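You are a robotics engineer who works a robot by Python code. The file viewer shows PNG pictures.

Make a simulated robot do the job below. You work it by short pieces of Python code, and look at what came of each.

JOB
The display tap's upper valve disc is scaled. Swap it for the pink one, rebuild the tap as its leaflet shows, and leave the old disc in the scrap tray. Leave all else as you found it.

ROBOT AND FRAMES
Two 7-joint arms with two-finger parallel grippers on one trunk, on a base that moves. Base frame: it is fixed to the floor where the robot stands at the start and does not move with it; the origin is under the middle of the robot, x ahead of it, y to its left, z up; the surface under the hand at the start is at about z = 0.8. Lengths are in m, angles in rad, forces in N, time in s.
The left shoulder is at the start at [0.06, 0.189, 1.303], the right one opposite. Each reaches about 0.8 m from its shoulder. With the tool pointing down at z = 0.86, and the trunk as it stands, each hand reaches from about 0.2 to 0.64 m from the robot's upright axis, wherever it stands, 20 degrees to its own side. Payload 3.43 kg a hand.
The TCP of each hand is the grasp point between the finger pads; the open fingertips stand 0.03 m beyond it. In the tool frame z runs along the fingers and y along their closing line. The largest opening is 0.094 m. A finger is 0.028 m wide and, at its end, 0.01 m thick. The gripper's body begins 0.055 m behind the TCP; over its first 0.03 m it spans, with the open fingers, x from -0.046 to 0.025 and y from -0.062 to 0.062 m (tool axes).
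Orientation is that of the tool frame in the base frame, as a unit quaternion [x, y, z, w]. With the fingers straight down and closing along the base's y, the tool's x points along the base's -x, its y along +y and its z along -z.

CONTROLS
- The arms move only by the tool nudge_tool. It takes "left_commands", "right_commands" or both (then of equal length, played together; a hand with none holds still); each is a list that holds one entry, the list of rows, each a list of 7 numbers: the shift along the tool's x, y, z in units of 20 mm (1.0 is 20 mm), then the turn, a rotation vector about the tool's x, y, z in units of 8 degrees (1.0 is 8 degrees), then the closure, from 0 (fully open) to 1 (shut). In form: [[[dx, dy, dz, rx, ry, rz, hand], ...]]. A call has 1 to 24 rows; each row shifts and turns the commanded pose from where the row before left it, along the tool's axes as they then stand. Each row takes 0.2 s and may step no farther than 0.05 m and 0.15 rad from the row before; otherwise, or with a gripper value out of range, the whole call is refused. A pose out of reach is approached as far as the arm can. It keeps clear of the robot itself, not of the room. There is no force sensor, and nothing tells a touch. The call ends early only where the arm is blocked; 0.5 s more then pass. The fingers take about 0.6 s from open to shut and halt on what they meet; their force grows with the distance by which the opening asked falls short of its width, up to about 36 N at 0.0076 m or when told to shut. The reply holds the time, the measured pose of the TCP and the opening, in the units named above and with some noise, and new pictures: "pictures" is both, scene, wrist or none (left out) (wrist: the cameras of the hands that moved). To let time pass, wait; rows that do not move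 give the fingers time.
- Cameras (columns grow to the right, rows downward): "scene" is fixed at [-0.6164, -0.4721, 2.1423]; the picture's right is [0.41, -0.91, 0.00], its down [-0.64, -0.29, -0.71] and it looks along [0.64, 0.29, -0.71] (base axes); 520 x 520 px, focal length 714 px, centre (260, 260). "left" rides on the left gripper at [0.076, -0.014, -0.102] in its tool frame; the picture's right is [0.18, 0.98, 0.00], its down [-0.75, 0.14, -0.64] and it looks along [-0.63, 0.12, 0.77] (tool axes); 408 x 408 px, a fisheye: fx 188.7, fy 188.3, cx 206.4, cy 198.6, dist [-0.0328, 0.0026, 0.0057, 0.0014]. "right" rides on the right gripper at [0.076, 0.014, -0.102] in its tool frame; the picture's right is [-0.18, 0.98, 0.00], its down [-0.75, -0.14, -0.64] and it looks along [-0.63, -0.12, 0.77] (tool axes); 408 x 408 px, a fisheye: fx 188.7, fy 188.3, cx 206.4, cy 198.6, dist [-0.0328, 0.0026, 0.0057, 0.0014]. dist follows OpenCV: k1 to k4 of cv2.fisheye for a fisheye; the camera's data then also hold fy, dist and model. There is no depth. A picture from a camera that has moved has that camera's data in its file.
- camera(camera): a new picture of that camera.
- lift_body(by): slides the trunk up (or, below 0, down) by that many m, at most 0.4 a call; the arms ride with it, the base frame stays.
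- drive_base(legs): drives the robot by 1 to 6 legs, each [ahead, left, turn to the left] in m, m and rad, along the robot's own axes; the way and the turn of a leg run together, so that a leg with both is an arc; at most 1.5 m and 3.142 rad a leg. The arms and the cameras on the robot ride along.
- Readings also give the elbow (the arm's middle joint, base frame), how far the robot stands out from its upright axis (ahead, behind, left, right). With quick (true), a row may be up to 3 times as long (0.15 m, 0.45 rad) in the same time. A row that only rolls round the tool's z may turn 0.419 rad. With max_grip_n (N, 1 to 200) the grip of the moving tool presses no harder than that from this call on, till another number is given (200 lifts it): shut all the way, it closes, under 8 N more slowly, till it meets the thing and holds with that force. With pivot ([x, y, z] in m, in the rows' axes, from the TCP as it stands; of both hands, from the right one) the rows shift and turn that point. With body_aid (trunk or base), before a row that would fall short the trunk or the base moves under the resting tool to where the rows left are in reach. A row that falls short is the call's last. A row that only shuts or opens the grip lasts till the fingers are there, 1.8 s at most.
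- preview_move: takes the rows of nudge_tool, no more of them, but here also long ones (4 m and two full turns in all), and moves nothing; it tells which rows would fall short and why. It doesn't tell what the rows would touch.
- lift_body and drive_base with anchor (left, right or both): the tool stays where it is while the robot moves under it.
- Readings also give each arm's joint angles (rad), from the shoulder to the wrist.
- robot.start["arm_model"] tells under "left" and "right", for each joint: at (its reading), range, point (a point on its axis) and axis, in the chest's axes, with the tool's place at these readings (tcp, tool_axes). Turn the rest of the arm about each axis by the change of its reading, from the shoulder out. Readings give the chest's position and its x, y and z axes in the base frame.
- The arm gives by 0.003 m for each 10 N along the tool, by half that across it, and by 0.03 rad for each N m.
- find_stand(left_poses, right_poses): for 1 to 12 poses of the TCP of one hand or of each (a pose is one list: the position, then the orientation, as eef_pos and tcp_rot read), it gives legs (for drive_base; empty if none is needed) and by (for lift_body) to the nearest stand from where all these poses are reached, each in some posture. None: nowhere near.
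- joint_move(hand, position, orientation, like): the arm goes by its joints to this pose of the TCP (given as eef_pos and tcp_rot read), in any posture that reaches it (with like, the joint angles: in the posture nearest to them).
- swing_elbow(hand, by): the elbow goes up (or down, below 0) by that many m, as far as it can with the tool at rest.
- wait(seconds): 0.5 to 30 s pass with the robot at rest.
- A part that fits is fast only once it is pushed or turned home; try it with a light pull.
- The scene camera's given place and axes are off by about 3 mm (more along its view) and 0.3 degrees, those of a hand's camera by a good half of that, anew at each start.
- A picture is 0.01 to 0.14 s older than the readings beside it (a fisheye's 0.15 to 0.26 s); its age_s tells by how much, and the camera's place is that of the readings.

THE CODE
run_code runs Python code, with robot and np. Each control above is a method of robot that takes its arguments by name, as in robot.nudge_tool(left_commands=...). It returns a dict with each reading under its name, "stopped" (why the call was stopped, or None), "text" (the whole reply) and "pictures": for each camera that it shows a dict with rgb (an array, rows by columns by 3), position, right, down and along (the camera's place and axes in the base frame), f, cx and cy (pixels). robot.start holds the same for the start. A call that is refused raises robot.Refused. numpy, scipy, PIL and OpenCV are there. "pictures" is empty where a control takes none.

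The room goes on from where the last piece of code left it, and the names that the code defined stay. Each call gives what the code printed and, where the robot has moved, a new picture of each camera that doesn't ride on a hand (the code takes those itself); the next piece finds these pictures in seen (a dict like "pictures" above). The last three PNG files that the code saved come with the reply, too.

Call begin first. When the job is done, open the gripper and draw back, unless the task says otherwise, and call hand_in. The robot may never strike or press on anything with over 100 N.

Request:
begin()

```text
The code runs in /workdir/runs/start0.
time_s: 0.0
left_eef_pos: [0.3743, 0.3468, 1.1011]
left_tcp_rot: [0.001, 1.0, -0.001, 0.0]
left_gripper_width: 0.0941
left_joint angles: [0.466, 0.424, 0.351, 1.916, 0.0, 0.449, -0.468]
left_elbow: [0.2393, 0.2769, 1.5381]
right_eef_pos: [0.3481, -0.0314, 1.1217]
right_tcp_rot: [0.0, 1.0, -0.001, -0.001]
right_gripper_width: 0.0943
right_joint angles: [-0.499, 0.45, 0.119, 2.149, 0.0, 0.424, 0.499]
right_elbow: [0.2207, -0.1019, 1.5625]
trunk travel left (down, up): [-0.875, 0.115]
robot x, y, heading: [-0.0022, 0.0005, 0.008]
stands out: [0.427, 0.23, 0.409, 0.277]
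chest position: [0.0017, 0.0014, 1.3032]
chest axes: [[1.0, 0.0, -0.0014], [0.0, 1.0, -0.001], [0.0014, 0.001, 1.0]]
at 0 s; pictures: scene
```

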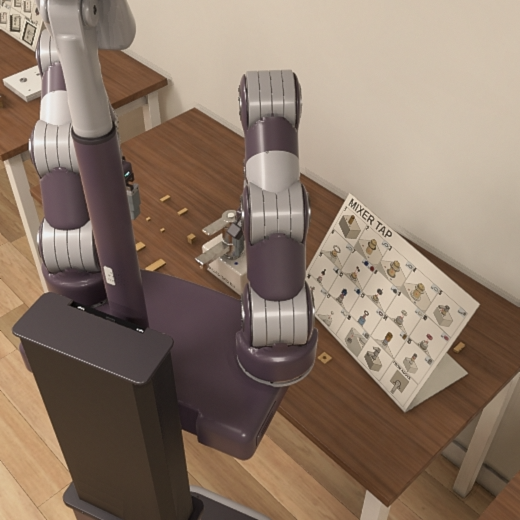

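```python
from PIL import Image
import cv2, json
print({k:(v if k not in('pictures','arm_model','text') else '...') for k,v in robot.start.items()})
print(robot.start['arm_model'])
def save(p,name,s=2):
    im=Image.fromarray(p['rgb']); im=im.resize((im.width*s,im.height*s),Image.LANCZOS); im.save(name)
for c in ['left','right']:
    r=robot.camera(camera=c)
    p=r['pictures'][c]
    print({k:v for k,v in p.items() if k!='rgb'})
    save(p,c+'.png')
save(robot.start['pictures']['scene'],'scene.png')
```

```text
{'stopped': None, 'text': '...', 'time_s': 0.0, 'left_eef_pos': [0.3743, 0.3468, 1.1011], 'left_tcp_rot': [0.001, 1.0, -0.001, 0.0], 'left_gripper_width': 0.0941, 'left_joint angles': [0.466, 0.424, 0.351, 1.916, 0.0, 0.449, -0.468], 'left_elbow': [0.2393, 0.2769, 1.5381], 'right_eef_pos': [0.3481, -0.0314, 1.1217], 'right_tcp_rot': [0.0, 1.0, -0.001, -0.001], 'right_gripper_width': 0.0943, 'right_joint angles': [-0.499, 0.45, 0.119, 2.149, 0.0, 0.424, 0.499], 'right_elbow': [0.2207, -0.1019, 1.5625], 'trunk travel left (down, up)': [-0.875, 0.115], 'robot x, y, heading': [-0.0022, 0.0005, 0.008], 'stands out': [0.427, 0.23, 0.409, 0.277], 'chest position': [0.0017, 0.0014, 1.3032], 'chest axes': [[1.0, 0.0, -0.0014], [0.0, 1.0, -0.001], [0.0014, 0.001, 1.0]], 'pictures': '...', 'arm_model': '...'}
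{'left': {'at': [0.4667, 0.42481, 0.35011, 1.91707, 0.00017, 0.44907, -0.46705], 'range': [[-2.25147, 2.25147], [-0.31416, 2.70526], [-0.45379, 1.65806], [0.03491, 2.56563], [-2.86234, 2.86234], [-2.00713, 0.95993], [-3.00197, 3.00197]], 'point': [[0.0583, 0.1877, -0.0993], [0.0582, 0.1876, 0.0007], [0.1164, 0.2169, 0.1454], [0.2376, 0.2779, 0.2348], [0.2992, 0.3089, 0.172], [0.3708, 0.3451, 0.0065], [0.3709, 0.3451, -0.0635]], 'axis': [[-0.0014, -0.001, 1.0], [-0.4499, 0.8931, 0.0002], [-0.4499, 0.8931, 0.0002], [-0.4499, 0.8931, 0.0002], [-0.3892, -0.1964, 0.9], [-0.4501, 0.893, 0.0001], [-0.0017, -0.001, 1.0]], 'slides': [False, False, False, False, False, False, False], 'tcp': [0.3712, 0.3453, -0.1985], 'tool_axes': [[-1.0, 0.0001, -0.0017], [0.0001, 1.0, 0.001], [0.0017, 0.001, -1.0]]}, 'right': {'at': [-0.49847, 0.45047, 0.11816, 2.14833, -0.00017, 0.42429, 0.49847], 'range': [[-2.25147, 2.25147], [-0.31416, 2.70526], [-0.45379, 1.65806], [0.03491, 2.56563], [-2.86234, 2.86234], [-2.00713, 0.95993], [-3.00197, 3.00197]], 'point': [[0.0583, -0.19, -0.0997], [0.0582, -0.1901, 0.0003], [0.1187, -0.1572, 0.1433], [0.2193, -0.1025, 0.2586], [0.2785, -0.0703, 0.1942], [0.3452, -0.0339, 0.0267], [0.3454, -0.0338, -0.0433]], 'axis': [[0.0014, 0.001, -1.0], [-0.4781, 0.8783, 0.0002], [-0.4781, 0.8783, 0.0002], [-0.4781, 0.8783, 0.0002], [0.3631, 0.1978, -0.9105], [-0.4782, 0.8783, 0.0001], [0.0016, 0.001, -1.0]], 'slides': [False, False, False, False, False, False, False], 'tcp': [0.3456, -0.0337, -0.1783], 'tool_axes': [[-1.0, -0.0001, -0.0016], [-0.0001, 1.0, 0.001], [0.0016, 0.001, -1.0]]}}
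{'position': array([0.2971, 0.333 , 1.2048]), 'right': array([-0.1848,  0.9828, -0.0011]), 'down': array([0.7554, 0.1428, 0.6395]), 'along': array([ 0.6287,  0.1173, -0.7688]), 'f': 188.7, 'cx': 206.4, 'cy': 198.6, 'fy': 188.3, 'dist': array([-0.0328,  0.0026,  0.0057,  0.0014]), 'model': 'fisheye', 'age_s': 0.232}
{'position': array([ 0.2741, -0.0171,  1.2258]), 'right': array([ 1.841e-01,  9.829e-01, -9.000e-04]), 'down': array([ 0.7553, -0.1409,  0.6401]), 'along': array([ 0.629 , -0.1185, -0.7683]), 'f': 188.7, 'cx': 206.4, 'cy': 198.6, 'fy': 188.3, 'dist': array([-0.0328,  0.0026,  0.0057,  0.0014]), 'model': 'fisheye', 'age_s': 0.196}
at 0 s; pictures: left.png, right.png, scene.png
```

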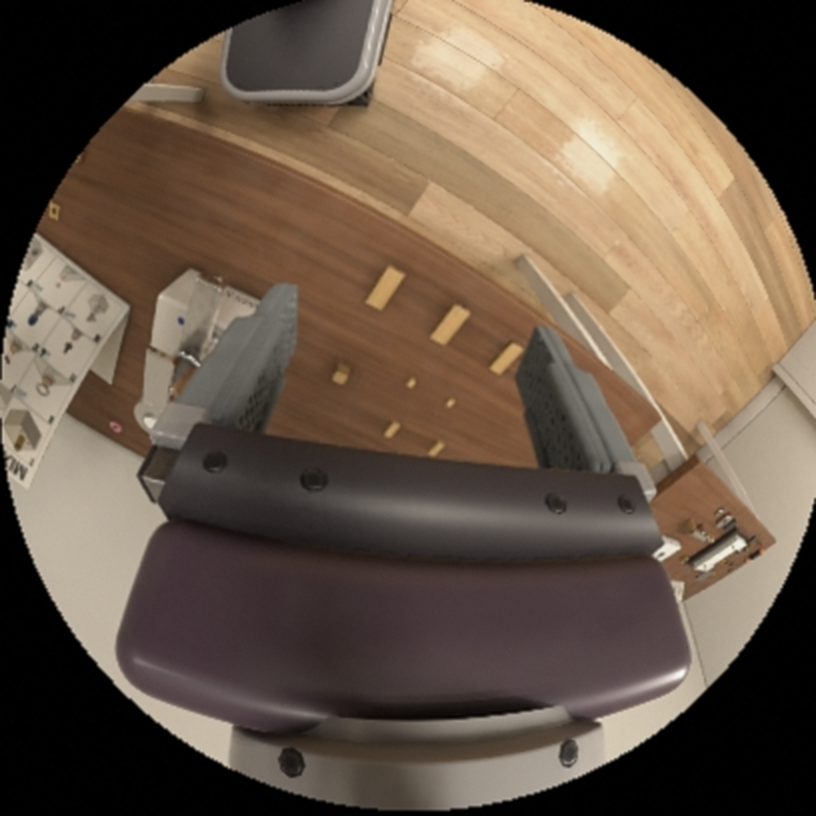

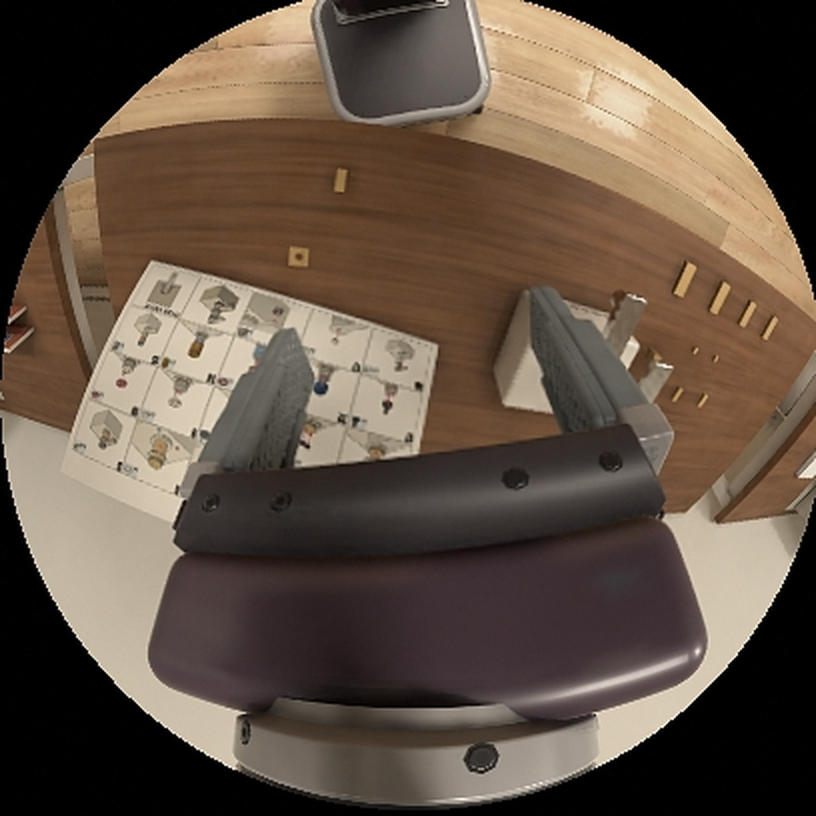

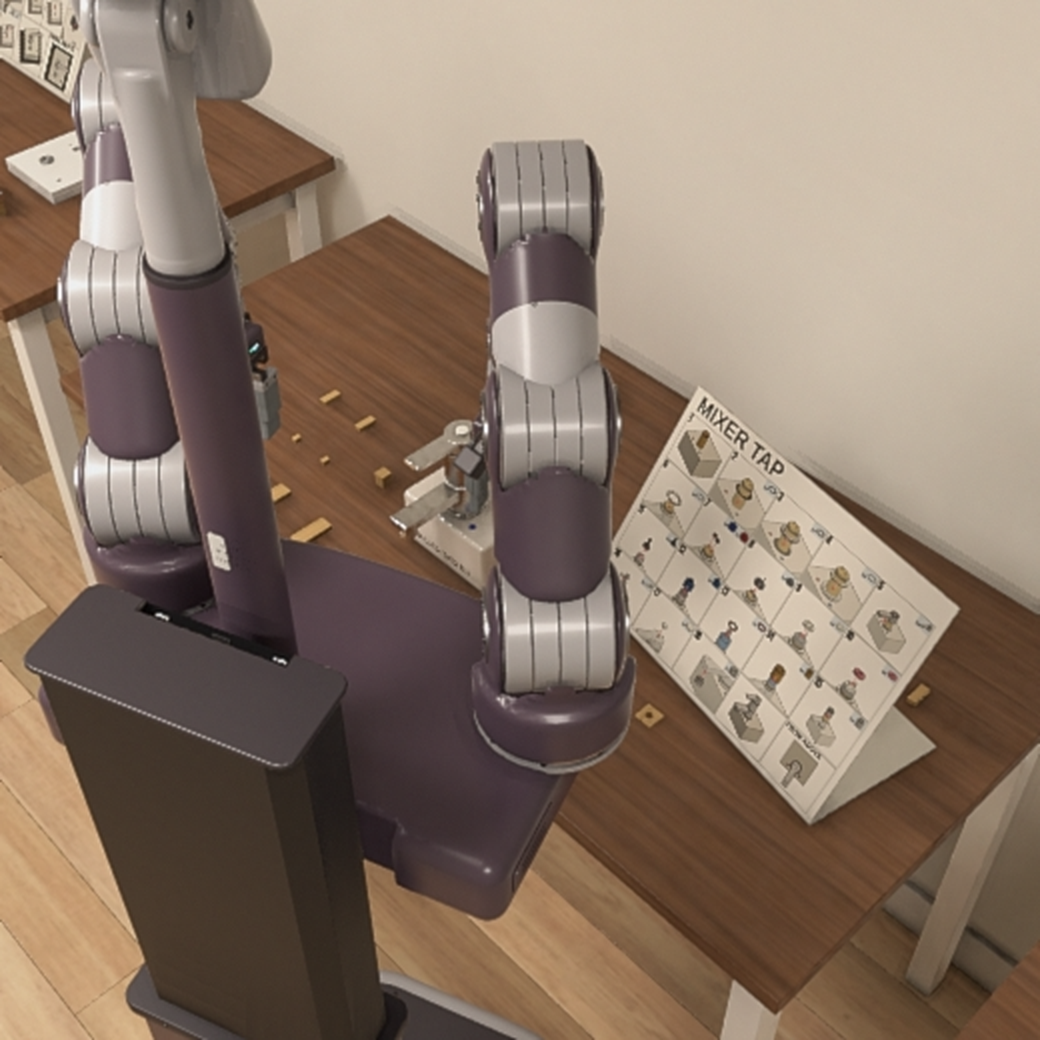

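```python
from scipy.spatial.transform import Rotation as Ro
np.set_printoptions(precision=4,suppress=True)
def ray(p,u,v):
    if p.get('model')=='fisheye':
        x=(u-p['cx'])/p['f']; y=(v-p['cy'])/p['fy']; rd=np.hypot(x,y); th=rd; k=p['dist']
        for _ in range(20):
            th-= (th*(1+k[0]*th**2+k[1]*th**4+k[2]*th**6+k[3]*th**8)-rd)/(1+3*k[0]*th**2+5*k[1]*th**4+7*k[2]*th**6+9*k[3]*th**8)
        s=np.sin(th)/max(rd,1e-9); d=np.array([x*s,y*s,np.cos(th)])
    else:
        d=np.array([(u-p['cx'])/p['f'],(v-p['cy'])/p['f'],1.]); d/=np.linalg.norm(d)
    return d[0]*np.array(p['right'])+d[1]*np.array(p['down'])+d[2]*np.array(p['along'])
def onz(p,u,v,z):
    d=ray(p,u,v); o=np.array(p['position']); return o+d*(z-o[2])/d[2]
def projd(p,D):
    D=np.asarray(D,float)
    x=D@np.array(p['right']); y=D@np.array(p['down']); z=D@np.array(p['along'])
    if p.get('model')=='fisheye':
        r=np.hypot(x,y); th=np.arctan2(r,z); k=p['dist']
        rd=th*(1+k[0]*th**2+k[1]*th**4+k[2]*th**6+k[3]*th**8)
        r=np.maximum(r,1e-12)
        return np.stack([p['cx']+p['f']*rd*x/r,p['cy']+p['fy']*rd*y/r],-1)
    return np.stack([p['cx']+p['f']*x/z,p['cy']+p['f']*y/z],-1)
def proj(p,P): return projd(p,np.asarray(P,float)-np.array(p['position']))
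def view(p,target,fov=40,n=800,up=(0,0,1),name=None):
    "virtual upright pinhole view toward a point; returns a camera dict"
    o=np.array(p['position']); a=np.array(target,float)-o; a/=np.linalg.norm(a)
    r=np.cross(a,up); r/=np.linalg.norm(r); d=np.cross(a,r)
    f=n/2/np.tan(np.radians(fov/2)); U,V=np.meshgrid(np.arange(n),np.arange(n))
    D=((U-n/2)/f)[...,None]*r+((V-n/2)/f)[...,None]*d+a
    m=projd(p,D).astype(np.float32)
    im=cv2.remap(p['rgb'],m[...,0],m[...,1],cv2.INTER_CUBIC)
    q=dict(rgb=im,position=o,right=r,down=d,along=a,f=f,cx=n/2,cy=n/2)
    if name: Image.fromarray(im).save(name)
    return q
def tri(obs):
    A=np.zeros((3,3)); b=np.zeros(3)
    for p,u,v in obs:
        d=ray(p,u,v); M=np.eye(3)-np.outer(d,d); A+=M; b+=M@np.array(p['position'])
    X=np.linalg.solve(A,b)
    res=[np.linalg.norm(np.cross(X-np.array(p['position']),ray(p,u,v))) for p,u,v in obs]
    return X,np.array(res)
S=robot.start['pictures']['scene']
print({k:v for k,v in S.items() if k!='rgb'})
for n,(u,v) in dict(leafBR=(405,412),leafBL=(300,305),sq=(325,358),blk=(459,347),tabc1=(388,505),tabc2=(194,108),tapbase=(243,295),cube=(191,240)).items(): print(n,onz(S,u,v,0.8))
L0=robot.camera(camera='left')['pictures']['left']; R0=robot.camera(camera='right')['pictures']['right']
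print(tri([(S,325,358),(R0,149,128.5)]))
print(tri([(S,162,230),(L0,205.5,191.5),(R0,347.5,175.5)]))
print(onz(L0,57.5,213.5,0.8))
print(tri([(S,479,304),(R0,31,235)]),tri([(S,405,412),(R0,76,130)]),onz(R0,219,172,.8))
```

```text
{'position': array([-0.6164, -0.4721,  2.1423]), 'right': array([ 0.4144, -0.9101,  0.    ]), 'down': array([-0.6442, -0.2933, -0.7064]), 'along': array([ 0.6429,  0.2927, -0.7078]), 'f': 714.3, 'cx': 260.0, 'cy': 260.0, 'age_s': 0.09}
leafBR [ 0.3064 -0.4009  0.8   ]
leafBL [ 0.4997 -0.0738  0.8   ]
sq [ 0.3715 -0.1891  0.8   ]
blk [ 0.5332 -0.4663  0.8   ]
tabc1 [ 0.0846 -0.4311  0.8   ]
tabc2 [1.1694 0.5854 0.8   ]
tapbase [0.4711 0.0703 0.8   ]
cube [0.595  0.2865 0.8   ]
(array([ 0.3863, -0.1851,  0.7803]), array([0.0003, 0.0003]))
(array([0.6012, 0.3854, 0.8034]), array([0.0079, 0.0019, 0.0066]))
[ 0.8168 -0.1815  0.8   ]
(array([ 0.4454, -0.4784,  1.0543]), array([0.0031, 0.0031])) (array([ 0.3158, -0.4004,  0.7874]), array([0.0007, 0.0007])) [ 0.5385 -0.033   0.8   ]
at 0 s; pictures: none, as the robot has not moved
```

```python
for i in range(4):
    r=robot.camera(camera='right')
    print(r.keys() if i==0 else '', r['pictures']['right']['position'],r['pictures']['right']['along'])
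for i in range(4):
    r=robot.wait(seconds=0.5)
    print(r['right_eef_pos'],r['right_tcp_rot'],r['right_gripper_width'],r['robot x, y, heading'],r['chest position'])
print(r['text'])
```

```text
dict_keys(['stopped', 'text', 'taken', 'pictures']) [ 0.2741 -0.0171  1.2258] [ 0.629  -0.1185 -0.7683]
 [ 0.2741 -0.0171  1.2258] [ 0.629  -0.1185 -0.7683]
 [ 0.2741 -0.0171  1.2258] [ 0.629  -0.1185 -0.7683]
 [ 0.2741 -0.0171  1.2258] [ 0.629  -0.1185 -0.7683]
[0.3486, -0.0314, 1.1216] [0.0, 1.0, -0.001, -0.001] 0.0943 [-0.0022, 0.0005, 0.008] [0.0018, 0.0014, 1.3032]
[0.3481, -0.0314, 1.1213] [0.0, 1.0, -0.001, -0.001] 0.0943 [-0.0022, 0.0005, 0.008] [0.0017, 0.0014, 1.3032]
[0.3481, -0.0314, 1.1213] [0.0, 1.0, -0.001, -0.001] 0.0943 [-0.0022, 0.0005, 0.008] [0.0017, 0.0014, 1.3032]
[0.3481, -0.0314, 1.1213] [0.0, 1.0, -0.001, -0.001] 0.0943 [-0.0022, 0.0005, 0.008] [0.0017, 0.0014, 1.3032]
time_s: 2.0
left_eef_pos: [0.3741, 0.3467, 1.1009]
left_tcp_rot: [0.001, 1.0, -0.001, 0.0]
left_gripper_width: 0.0941
left_joint angles: [0.468, 0.426, 0.351, 1.916, 0.002, 0.45, -0.468]
left_elbow: [0.241, 0.2804, 1.5361]
right_eef_pos: [0.3481, -0.0314, 1.1213]
right_tcp_rot: [0.0, 1.0, -0.001, -0.001]
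right_gripper_width: 0.0943
right_joint angles: [-0.499, 0.452, 0.119, 2.147, -0.002, 0.426, 0.499]
right_elbow: [0.221, -0.102, 1.5608]
trunk travel left (down, up): [-0.875, 0.115]
robot x, y, heading: [-0.0022, 0.0005, 0.008]
stands out: [0.427, 0.23, 0.409, 0.277]
chest position: [0.0017, 0.0014, 1.3032]
chest axes: [[1.0, 0.0, -0.0014], [0.0, 1.0, -0.001], [0.0014, 0.001, 1.0]]
at 2 s; pictures: scene
```

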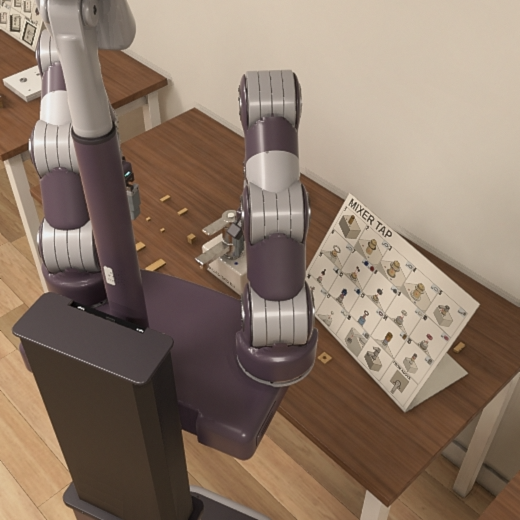

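```python
ST={'last':r}
G={'left':0.,'right':0.}
def pose(h,r=None):
    r=r or ST['last']; return np.array(r[h+'_eef_pos']),Ro.from_quat(r[h+'_tcp_rot']).as_matrix()
def upd(r):
    if 'left_eef_pos' in r: ST['last']=r
    return r
def mkrows(p0,R0,p1,R1,g,step=0.03,astep=0.13,nmin=1):
    dv=Ro.from_matrix(R0.T@R1).as_rotvec()
    n=int(max(nmin,np.ceil(np.linalg.norm(p1-p0)/step),np.ceil(np.linalg.norm(dv)/astep)))
    rows=[];R=R0.copy()
    for i in range(n):
        d=R.T@((p1-p0)/n); rows.append([*(d/0.02),*(dv/n/np.radians(8)),g]); R=R@Ro.from_rotvec(dv/n).as_matrix()
    return [[float(x) for x in w] for w in rows]
def Rz_x(z,x):
    z=np.array(z,float); z/=np.linalg.norm(z); x=np.array(x,float); x=x-z*(x@z); x/=np.linalg.norm(x)
    return np.stack([x,np.cross(z,x),z],1)
def Rdown(yaw=0,pitch=0):
    "yaw deg about base z; pitch deg>0 swings fingers forward"
    return Ro.from_euler('z',yaw,degrees=True).as_matrix()@Ro.from_euler('y',-pitch,degrees=True).as_matrix()@np.diag([-1.,1,-1])
CAM={'left':np.array([0.076,-0.014,-0.102]),'right':np.array([0.076,0.014,-0.102])}
def prev(h,p1,R1):
    p0,R0=pose(h); rows=mkrows(p0,R0,np.array(p1),R1,G[h],step=0.1,astep=0.3)
    return robot.preview_move(**{h+'_commands':[rows]})['text']
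def go(h,p1,R1=None,g=None,step=0.03,astep=0.13,nmin=1,quiet=False,**kw):
    p0,R0=pose(h); p1=np.array(p1,float)
    if R1 is None: R1=R0
    if g is not None: G[h]=g
    rows=mkrows(p0,R0,p1,R1,G[h],step,astep,nmin)
    for i in range(0,len(rows),24):
        r=upd(robot.nudge_tool(**{h+'_commands':[rows[i:i+24]]},pictures='none',**kw))
        if r['stopped']: print('STOPPED',r['stopped']); break
    p,R=pose(h)
    if not quiet: print(h,'at',p,'err mm',(p-p1)*1000,'ang',np.degrees(Ro.from_matrix(R@R1.T).as_rotvec()).round(2),'w',r[h+'_gripper_width'])
    return r
def cam(h): return robot.camera(camera=h)['pictures'][h]
LC=np.array([0.5,-0.255,0.92]); LN=np.array([-0.74,0.46,0.49]); LN/=np.linalg.norm(LN)
for pitch in (30,45,60):
    R1=Rdown(-32,pitch); c=LC+0.25*LN; p1=c-R1@CAM['right']
    print(pitch,p1,prev('right',p1,R1))
```

```text
30 [ 0.4066 -0.2137  0.9922] every row is in reach
45 [ 0.4143 -0.2185  1.0242] every row is in reach
60 [ 0.4147 -0.2188  1.0574] every row is in reach
at 2 s; pictures: scene
```

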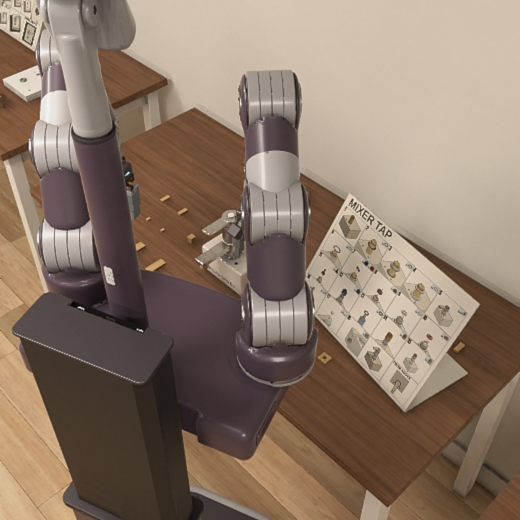

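```python
R1=Rdown(-32,65); c=LC+0.25*LN; p1=c-R1@CAM['right']
r=go('right',p1,R1)
print(r['right_joint angles'])
A=cam('right'); save(A,'a.png'); view(A,LC,fov=95,n=1100,name='b.png');
```

```text
right at [ 0.4107 -0.2055  1.074 ] err mm [-2.4512 12.3404  5.6848] ang [1.53 4.78 2.39] w 0.0943
[-0.356, -0.183, 1.58, 1.59, -2.176, 0.958, 2.971]
at 5 s; pictures: scene, a.png, b.png
```

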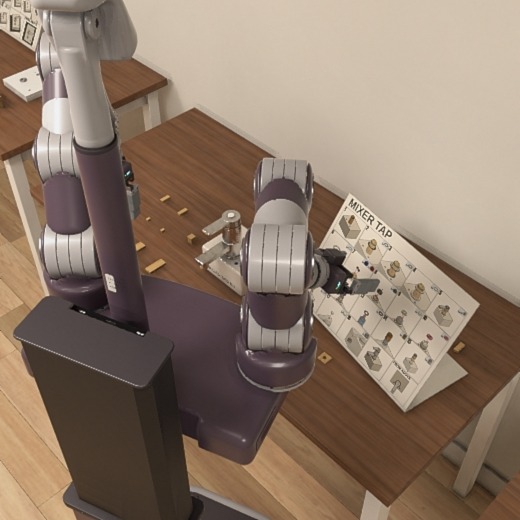

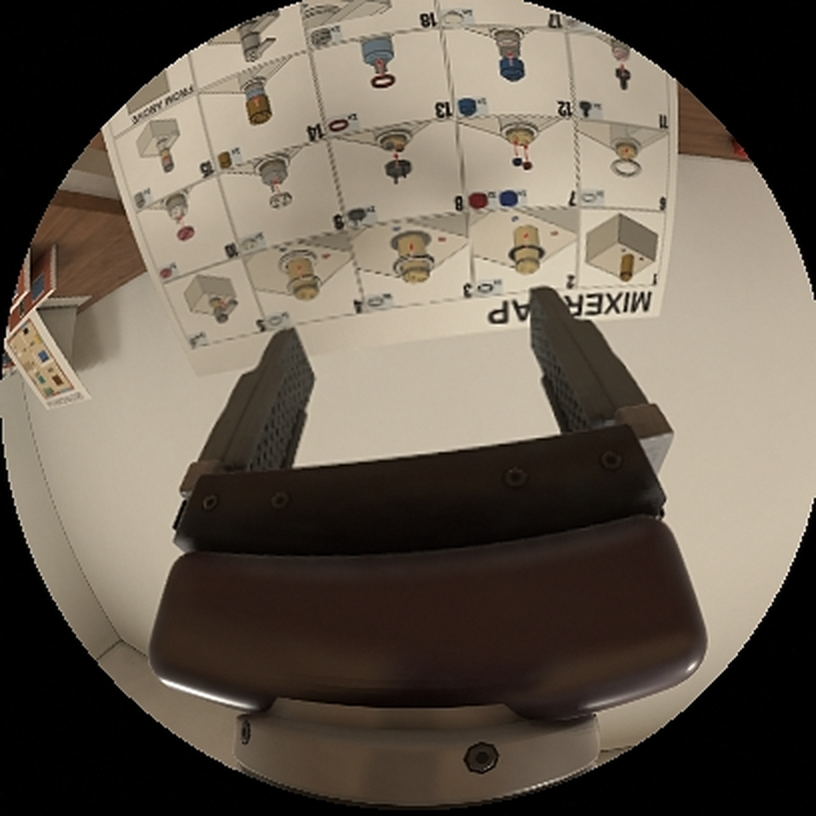

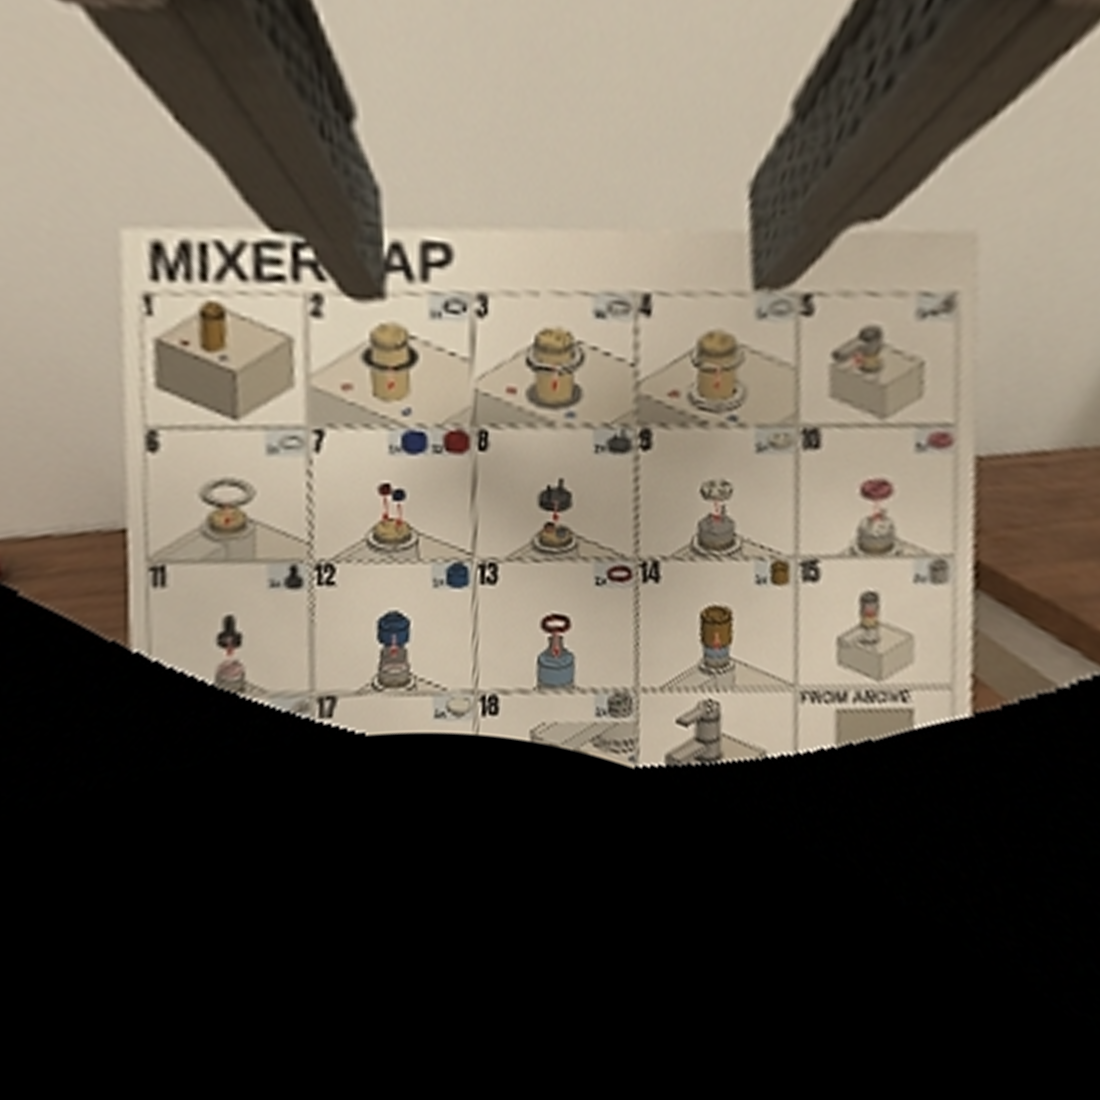

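```python
B=view(A,LC,fov=95,n=1100)
TL=tri([(B,121,228),(S,349,193.5)]); TR=tri([(B,977,232),(S,479.5,304),(R0,31,235)]); print(TL,TR)
from scipy.optimize import least_squares
AM=robot.start['arm_model']
def fk(h,q,allp=False):
    m=AM[h]; R=np.eye(3); t=np.zeros(3); pts=[]
    for i in range(7):
        a=np.array(m['axis'][i]); p=np.array(m['point'][i]); pts.append(R@p+t)
        Ri=Ro.from_rotvec(a/np.linalg.norm(a)*(q[i]-m['at'][i])).as_matrix()
        t=R@(p-Ri@p)+t; R=R@Ri
    P=R@np.array(m['tcp'])+t; RR=R@np.array(m['tool_axes']).T
    return (P,RR,pts) if allp else (P,RR)
def chest(r=None):
    r=r or ST['last']; return np.array(r['chest position']),np.array(r['chest axes']).T
def ik(h,p,R,q0=None,ch=None,w=0.02):
    c,C=ch or chest(); p=C.T@(np.array(p)-c); R=C.T@R
    rg=np.array(AM[h]['range']); q0=np.array(q0 if q0 is not None else AM[h]['at'])
    def f(q):
        P,RR=fk(h,q); return np.r_[(P-p)*10,Ro.from_matrix(RR@R.T).as_rotvec()*2,w*(q-q0)*np.array([1,1,1,1,1,1,.1])]
    s=least_squares(f,np.clip(q0,rg[:,0]+.03,rg[:,1]-.03),bounds=(rg[:,0]+.02,rg[:,1]-.02))
    return s.x,np.linalg.norm(s.fun[:6])
c,C=chest(); P,RR=fk('right',r['right_joint angles']); print(C@P+c,pose('right'),C@RR)
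R1=Rdown(-32,35); cc=LC+0.25*LN; p1=cc-R1@CAM['right']
q,e=ik('right',p1,R1); print(p1,q,e)
```

```text
(array([ 0.6518, -0.1195,  1.0643]), array([0.0054, 0.0054])) (array([ 0.4433, -0.4773,  1.0593]), array([0.0051, 0.0052, 0.0041]))
[ 0.409  -0.2064  1.0746] (array([ 0.4107, -0.2055,  1.074 ]), array([[-0.4419,  0.4933,  0.7493],
       [ 0.231 ,  0.8697, -0.4363],
       [-0.8668, -0.0197, -0.4982]])) [[-0.44    0.4958  0.7487]
 [ 0.2307  0.8682 -0.4394]
 [-0.8679 -0.0206 -0.4964]]
[ 0.4099 -0.2158  1.0026] [-0.1413  0.7164  0.4267  2.1612  0.5788 -0.7415  0.1546] 0.00040810716968336816
at 5 s; pictures: none, as the robot has not moved
```

```python
r=go('right',[0.33,-0.12,1.15],Rdown(-10,10))
print(r['right_joint angles'],r['chest position'])
```

```text
right at [ 0.3316 -0.1192  1.1488] err mm [ 1.6  0.8 -1.2] ang [ 0.08 -0.37 -0.47] w 0.0943
[-0.312, 0.112, 0.286, 2.36, -0.37, 0.237, 0.85] [0.0013, 0.0012, 1.2986]
at 7 s; pictures: scene
```

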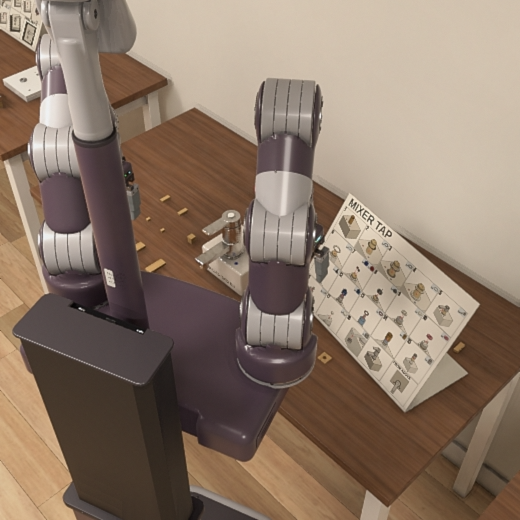

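```python
def jm(h,p,R,q0=None):
    q,e=ik(h,p,R,q0)
    r=upd(robot.joint_move(hand=h,position=[float(x) for x in p],orientation=[float(x) for x in Ro.from_matrix(R).as_quat()],like=[float(x) for x in q]))
    P,RR=pose(h); print(h,'jm',P,'err',(P-p)*1000,np.degrees(Ro.from_matrix(RR@R.T).as_rotvec()).round(2),r[h+'_joint angles'],r['stopped'])
    return r
def cam(h,w=True):
    if w: upd(robot.wait(seconds=0.5))
    return robot.camera(camera=h)['pictures'][h]
R1=Rdown(-32,35); cc=LC+0.27*LN; p1=cc-R1@CAM['right']
jm('right',p1,R1)
A2=cam('right'); save(A2,'a.png'); B2=view(A2,LC,fov=95,n=1100,name='b.png');
```

```text
right jm [ 0.395  -0.2062  1.0119] err [-0.1218  0.4224 -0.4846] [ 0.03  0.12 -0.02] [-0.187, 0.654, 0.539, 2.145, 0.593, -0.766, 0.194] None
at 10 s; pictures: scene, a.png, b.png
```

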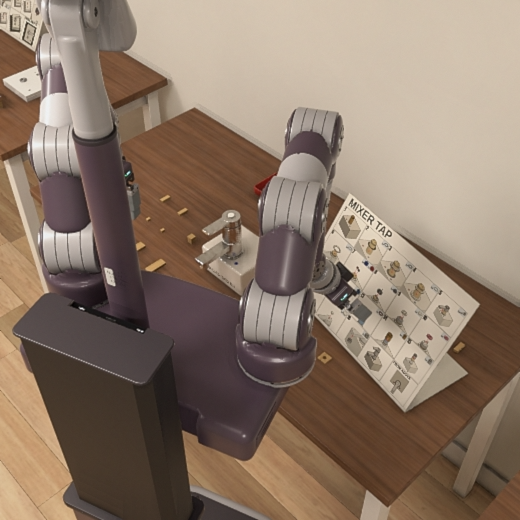

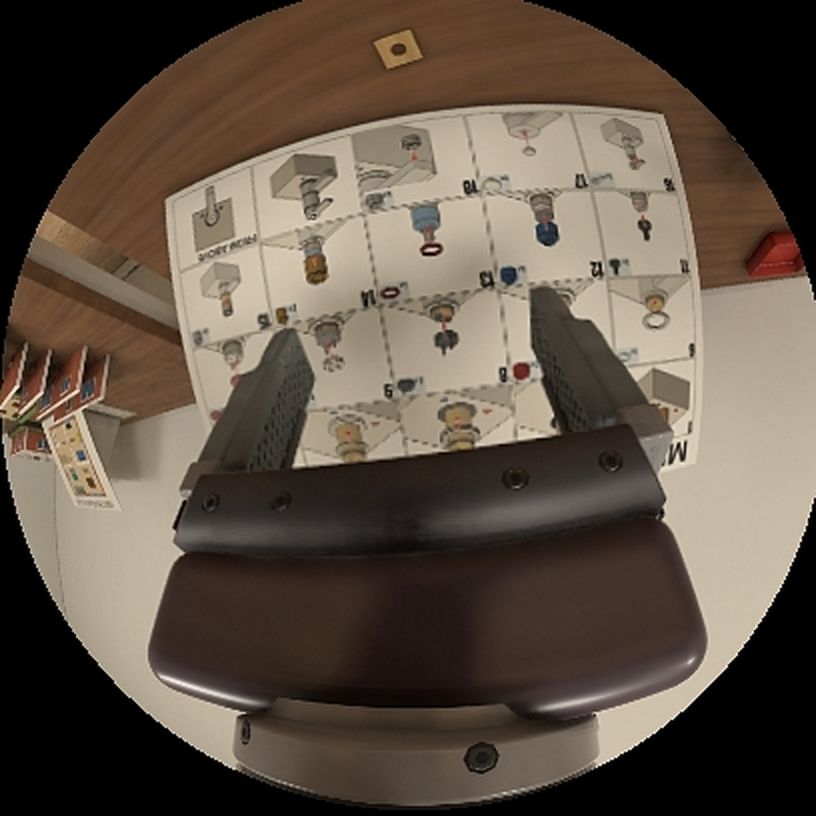

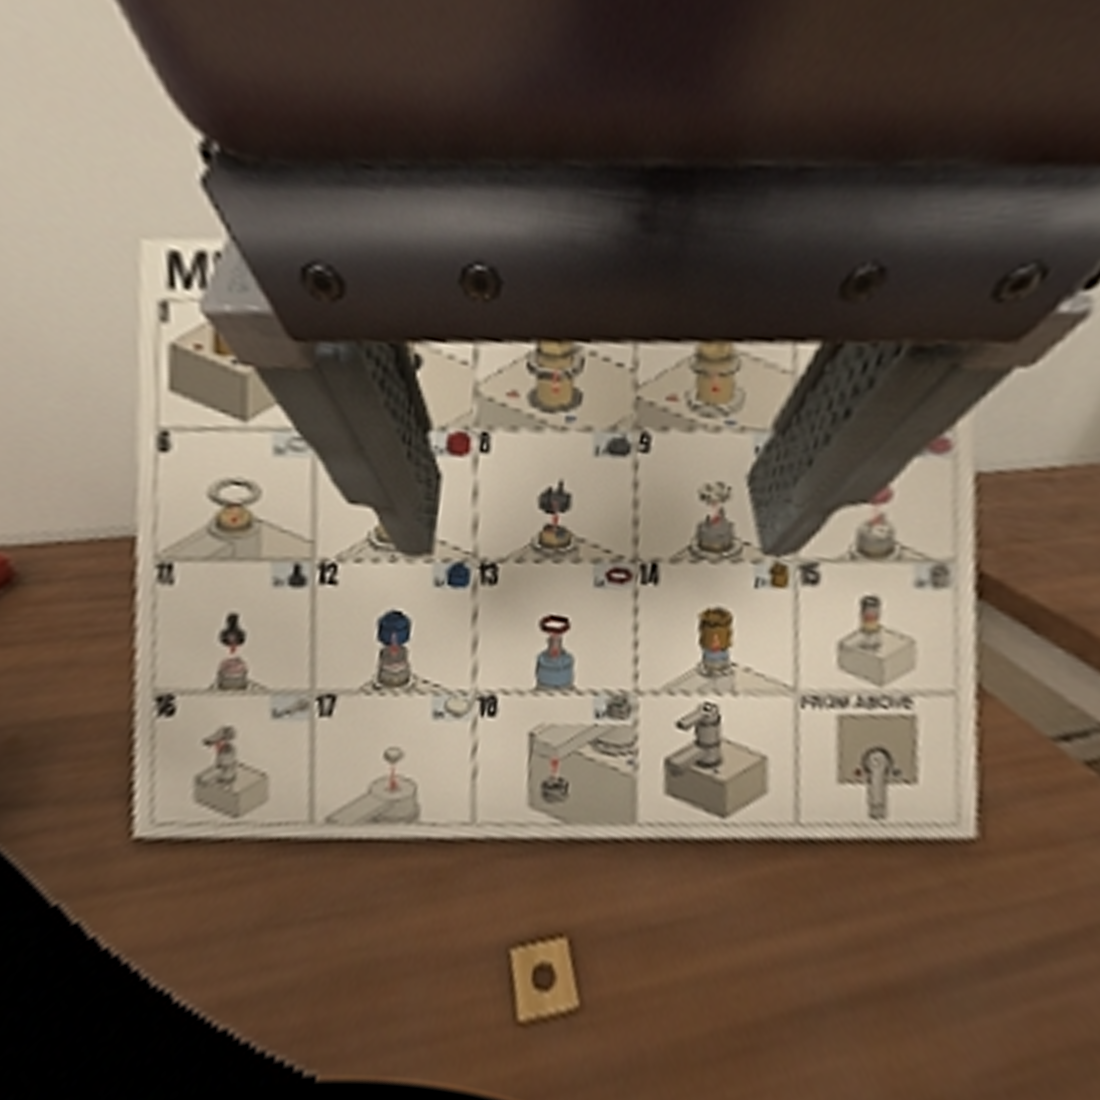

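```python
TL=tri([(B2,140,240),(S,349,193.5)]); BL=tri([(B2,133,837),(R0,219,172)]); BR=tri([(B2,977,838),(R0,76,130),(S,405,412)]); TR=tri([(S,479.5,304),(R0,31,235)])
print(TL,TR,BL,BR)
print(tri([(B2,543,978),(R0,149,128.5),(S,325,358)]))
```

```text
(array([ 0.6539, -0.1189,  1.0624]), array([0.0054, 0.0054])) (array([ 0.4459, -0.4793,  1.0541]), array([0.0029, 0.0029])) (array([ 0.5357, -0.0332,  0.8054]), array([0.0006, 0.0006])) (array([ 0.3147, -0.4006,  0.7901]), array([0.0022, 0.0021, 0.0013]))
(array([ 0.3874, -0.1838,  0.779 ]), array([0.0027, 0.0019, 0.0009]))
at 10 s; pictures: none, as the robot has not moved
```

```python
W,H=0.42,0.297
obs=[(B2,140,240,0,0),(B2,133,837,0,1),(B2,977,838,1,1),(R0,219,172,0,1),(R0,76,130,1,1),(R0,31,235,1,0),(B,121,228,0,0),(B,977,232,1,0)]
def lf(x):
    R=Ro.from_rotvec(x[3:6]).as_matrix(); out=[]
    for p,u,v,a,b in obs:
        P=x[:3]+R@np.array([a*W*x[6],b*H*x[6],0]); out+=list(np.cross(P-p['position'],ray(p,u,v)))
    return np.array(out)
Rl=Rz_x(-LN,[-0.53,-0.85,0])
s=least_squares(lf,np.r_[TL[0],Ro.from_matrix(Rl).as_rotvec(),1]); print(s.x,np.linalg.norm(s.fun.reshape(-1,3),axis=1))
LO=s.x[:3]; LR=Ro.from_rotvec(s.x[3:6]).as_matrix(); print(LR); sc=s.x[6]
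def LP(a,b): return LO+LR@np.array([a*W*sc,b*H*sc,0])
print(proj(S,[LP(0,0),LP(1,0),LP(1,1)]))
def panel(i):
    c=(i-1)%5; r_=(i-1)//5
    return (0.022+0.1912*(c+.5)),(0.10+0.2195*(r_+.5))
def rect(p,a,b,w=0.11,hh=0.08,res=0.00012):
    U,V=np.meshgrid(np.arange(-w/2,w/2,res),np.arange(-hh/2,hh/2,res))
    P=LP(a,b)+U[...,None]*LR[:,0]+V[...,None]*LR[:,1]
    m=proj(p,P).astype(np.float32); return cv2.remap(p['rgb'],m[...,0],m[...,1],cv2.INTER_CUBIC)
def lookpose(i,d=0.165,pitch=52):
    R1=Rdown(-31,pitch); cc=LP(*panel(i))-LR[:,2]*d; p1=cc-R1@CAM['right']
    tips=[p1+R1@np.array([x,y,0.03]) for x in(-.014,.014) for y in(-.057,.057)]
    return p1,R1,min(-(t-LO)@LR[:,2] for t in tips),min(t[2] for t in tips),cc[2]
for i in (9,10,11,12,13,14,15,16,17,19,20):
    p1,R1,cl,z,cz=lookpose(i); print(i,p1,round(cl,3),round(z,3),round(cz,3),ik('right',p1,R1,ST['last']['right_joint angles']))
```

```text
[ 0.6576 -0.1126  1.0637 -1.148   2.0756 -1.1863  0.9836] [0.0008 0.0025 0.001  0.0016 0.0023 0.0029 0.0024 0.0021]
[[-0.5298 -0.4274  0.7325]
 [-0.8481  0.2706 -0.4555]
 [-0.0035 -0.8626 -0.5059]]
[[344.98   190.495 ]
 [471.9669 299.8083]
 [399.1753 403.9842]]
9 [ 0.4336 -0.3232  1.0351] 0.021 1.006 1.038 (array([ 0.2133,  0.6886,  0.6057,  2.0552,  0.2881, -1.1061,  0.0741]), np.float64(0.00025753934286752765))
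10 [ 0.3918 -0.3902  1.0348] 0.021 1.005 1.038 (array([ 0.5466,  0.6776,  0.6333,  2.0864, -0.0044, -1.1636, -0.0019]), np.float64(0.0004483458701847288))
11 [ 0.5318 -0.1049  0.9806] 0.021 0.951 0.984 (array([-0.4643,  1.0691,  0.33  ,  1.6037,  1.1066, -0.8394, -0.1577]), np.float64(0.0003932007815282588))
12 [ 0.4899 -0.1719  0.9804] 0.021 0.951 0.983 (array([-0.3305,  0.9648,  0.4664,  1.7787,  0.8333, -0.9529,  0.0639]), np.float64(0.00019940902876926356))
13 [ 0.4481 -0.2389  0.9801] 0.021 0.951 0.983 (array([-0.132 ,  0.8995,  0.5942,  1.8965,  0.5809, -1.1098,  0.1719]), np.float64(0.00015349975502260837))
14 [ 0.4062 -0.3058  0.9798] 0.021 0.95 0.983 (array([ 0.1605,  0.8639,  0.701 ,  1.9586,  0.312 , -1.2679,  0.1453]), np.float64(0.00030989055312835866))
15 [ 0.3644 -0.3728  0.9795] 0.021 0.95 0.982 (array([ 0.5437,  0.8542,  0.7456,  1.9778, -0.0018, -1.3439, -0.0014]), np.float64(0.0005200573062077414))
16 [ 0.5044 -0.0875  0.9253] 0.021 0.896 0.928 (array([-0.5419,  1.2273,  0.3415,  1.5184,  1.1218, -0.8833, -0.0623]), np.float64(0.00044234382625465946))
17 [ 0.4625 -0.1545  0.925 ] 0.021 0.896 0.928 (array([-0.4179,  1.1379,  0.4888,  1.6836,  0.8653, -1.0113,  0.1626]), np.float64(0.0002640595839542293))
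19 [ 0.3788 -0.2885  0.9245] 0.021 0.895 0.927 (array([ 0.0904,  1.0688,  0.7566,  1.8288,  0.3573, -1.3812,  0.219 ]), np.float64(0.00035898454951733064))
20 [ 0.337  -0.3555  0.9242] 0.021 0.895 0.927 (array([ 0.5396,  1.0626,  0.8163,  1.8347,  0.0015, -1.4799,  0.0006]), np.float64(0.0006132295602980086))
at 10 s; pictures: none, as the robot has not moved
```

```python
PAN={}
p1,R1,*_=lookpose(13,d=0.23); jm('right',p1,R1,ST['last']['right_joint angles'])
for i in (13,12,11,8,9,10,15,14):
    p1,R1,*_=lookpose(i,d=0.178); r=go('right',p1,R1); PAN[i]=cam('right')
def sheet(ids,name,cols=2,**k):
    ims=[rect(PAN[i],*panel(i),**k) for i in ids]
    rows=[np.hstack(ims[j:j+cols]) for j in range(0,len(ims),cols)]
    Image.fromarray(np.vstack(rows)).save(name)
sheet([8,9,10,11],'a.png',res=0.00015); sheet([12,13,14,15],'b.png',res=0.00015)
```

```text
right jm [ 0.3995 -0.2093  1.0125] err [-0.9669 -0.0503 -0.4538] [-0.03  0.26 -0.3 ] [-0.302, 0.757, 0.663, 2.073, 0.7, -1.161, 0.284] None
right at [ 0.4385 -0.2322  0.9864] err mm [-0.0586  0.7354 -0.2478] ang [ 0.07 -0.35  0.23] w 0.0943
right at [ 0.4813 -0.1637  0.9885] err mm [0.8956 2.2488 1.5729] ang [-0.19  0.25  0.03] w 0.0943
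right at [ 0.5205 -0.0996  0.9872] err mm [-1.7501 -0.6378 -0.0065] ang [-0.15 -0.18 -0.03] w 0.0943
right at [ 0.4692 -0.2536  1.0437] err mm [ 3.2345 -3.3132  1.7432] ang [0.45 0.07 0.23] w 0.0943
right at [ 0.4255 -0.3151  1.0381] err mm [ 1.3803  2.1735 -3.5775] ang [ 0.14  0.11 -0.19] w 0.0943
right at [ 0.3804 -0.3856  1.0408] err mm [-1.8739 -1.3399 -0.5982] ang [-0.38 -0.07  0.25] w 0.0943
right at [ 0.3539 -0.3674  0.9881] err mm [-0.967  -0.4913  2.0108] ang [ 0.04  0.14 -0.24] w 0.0943
right at [ 0.3958 -0.297   0.9881] err mm [-0.9128  2.9221  1.7315] ang [ 0.16 -0.22  0.39] w 0.0943
at 24 s; pictures: scene, a.png, b.png
```

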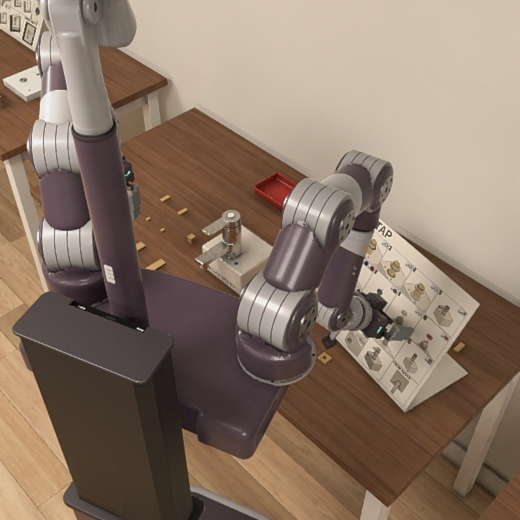

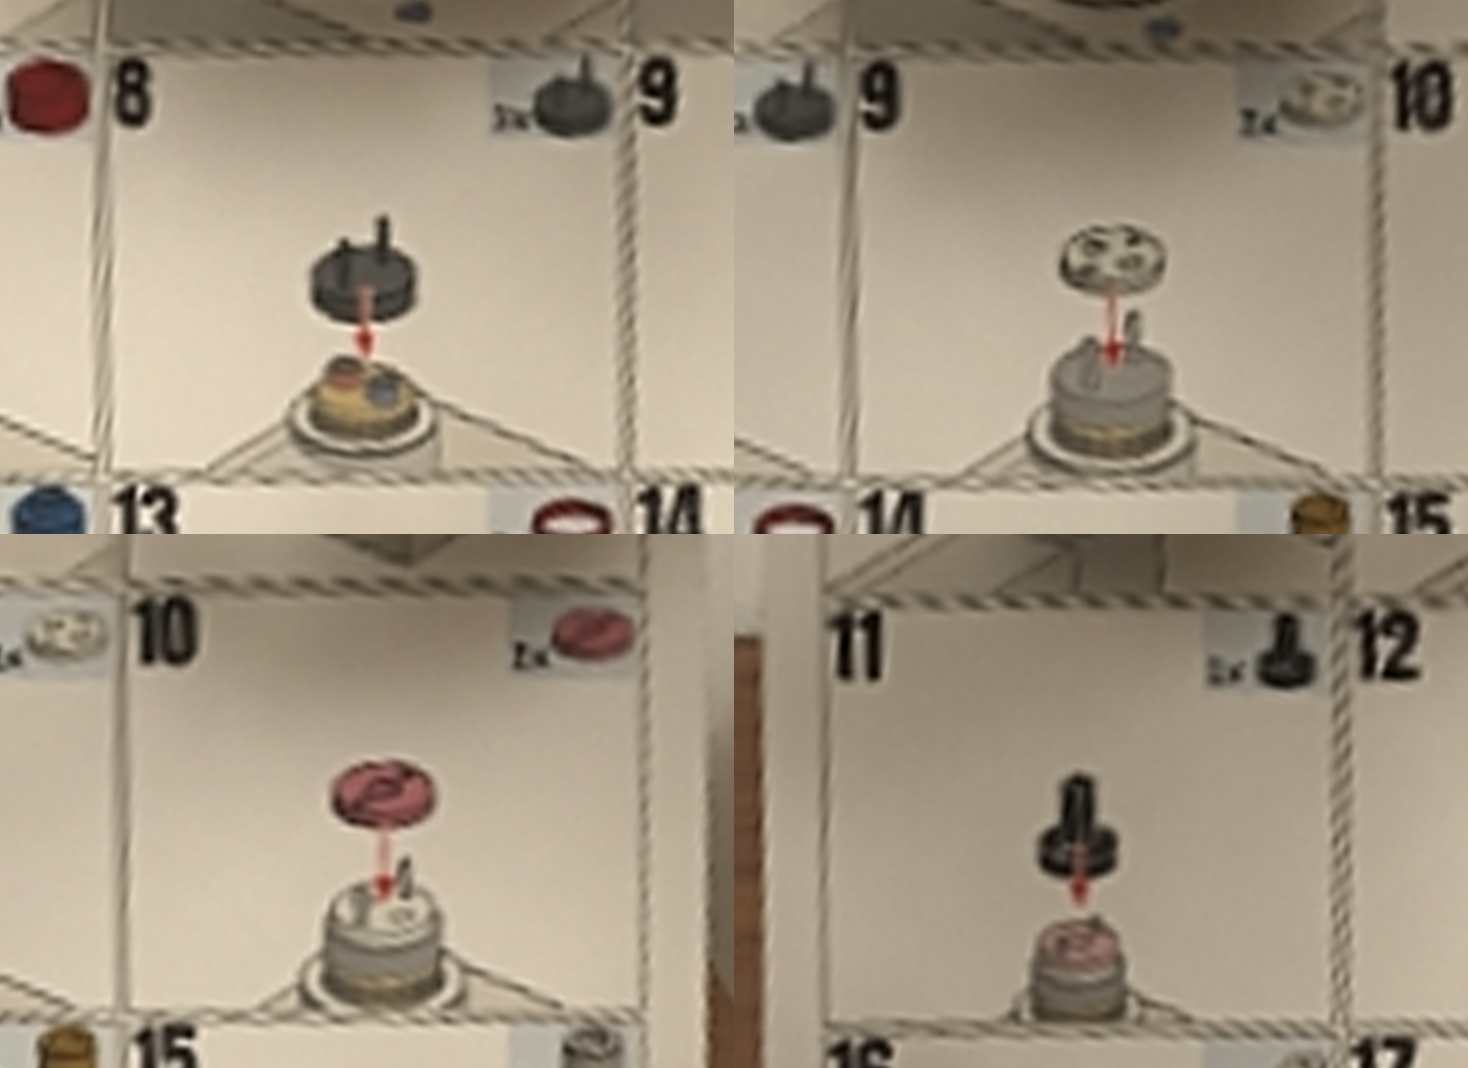

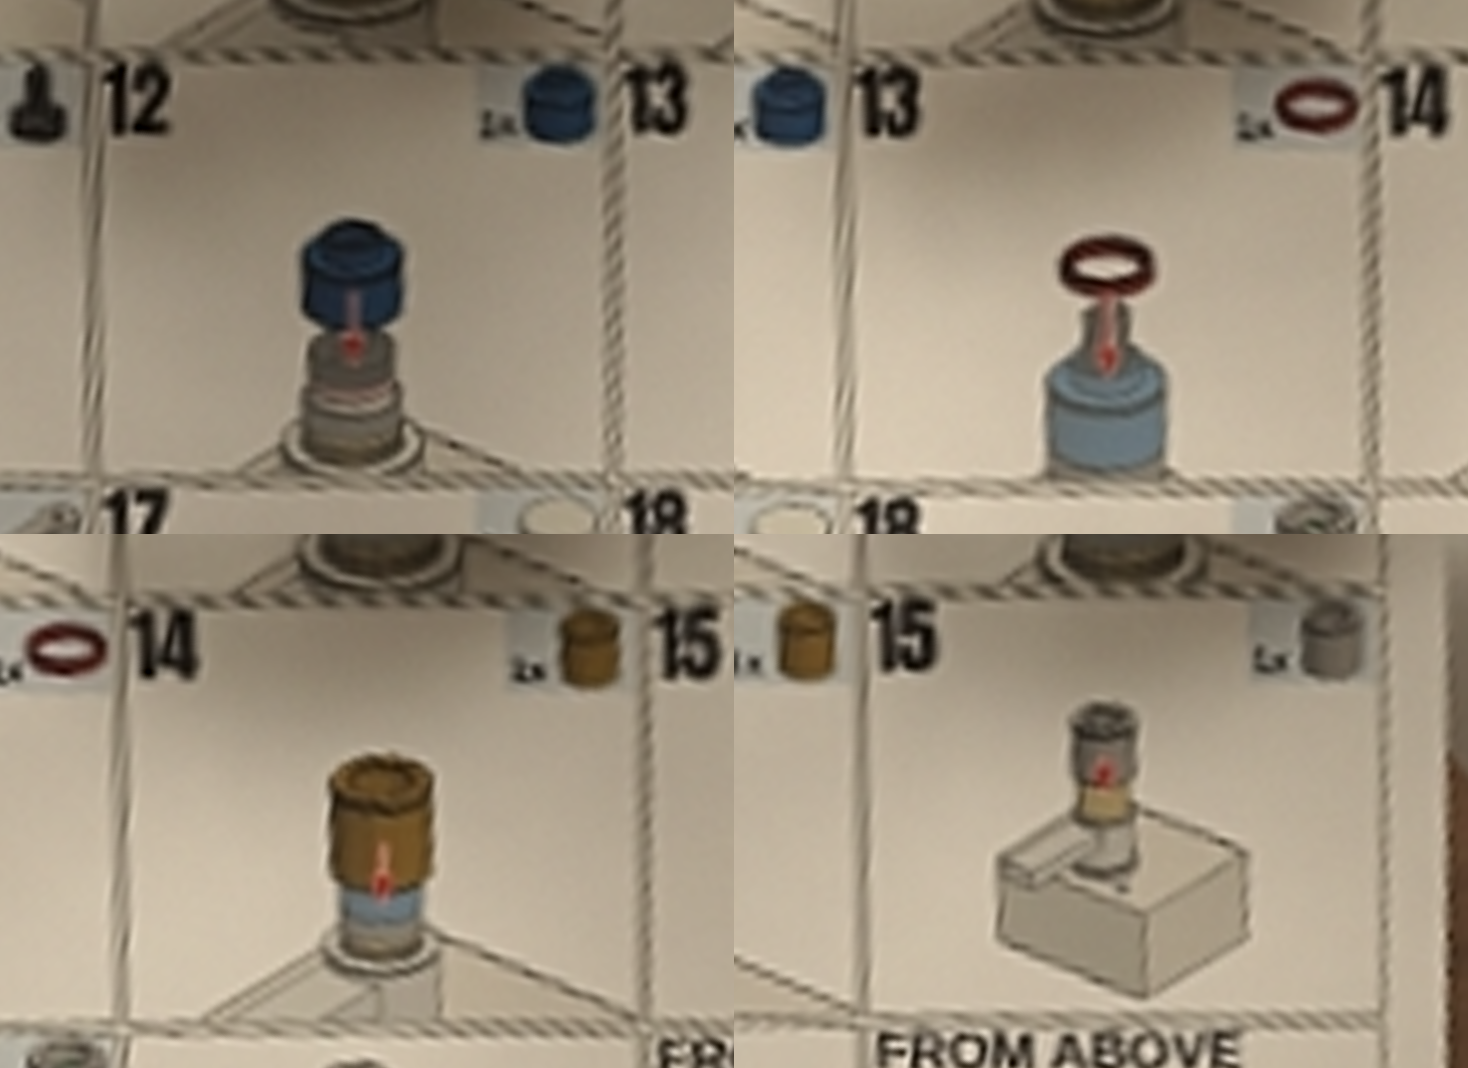

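```python
for i in (20,19,18,17,16):
    p1,R1,*_=lookpose(i,d=0.178); r=go('right',p1,R1); PAN[i]=cam('right')
sheet([16,17,19,20],'a.png',res=0.00015)
p1,R1,*_=lookpose(13,d=0.25); r=go('right',p1,R1)
```

```text
right at [ 0.3284 -0.3501  0.9323] err mm [ 0.9398 -0.5427  1.5197] ang [ 0.14 -0.1  -0.02] w 0.0943
right at [ 0.3695 -0.2856  0.9285] err mm [ 0.1941 -3.0293 -2.5596] ang [ 0.14 -0.1  -0.02] w 0.0943
right at [ 0.4149 -0.215   0.9282] err mm [ 3.7483  0.5841 -3.1389] ang [-0.6   0.1  -0.01] w 0.0943
right at [ 0.4506 -0.1466  0.9305] err mm [-2.3975  1.9974 -1.1182] ang [-0.14  0.24 -0.07] w 0.0943
right at [ 0.4938 -0.0822  0.935 ] err mm [-1.0433 -0.5892  3.1025] ang [ 0.09 -0.09  0.08] w 0.0943
right at [ 0.3823 -0.2031  1.0221] err mm [-3.5162 -2.9602 -0.9715] ang [ 0.43 -0.19 -0.12] w 0.0943
at 34 s; pictures: scene, a.png
```

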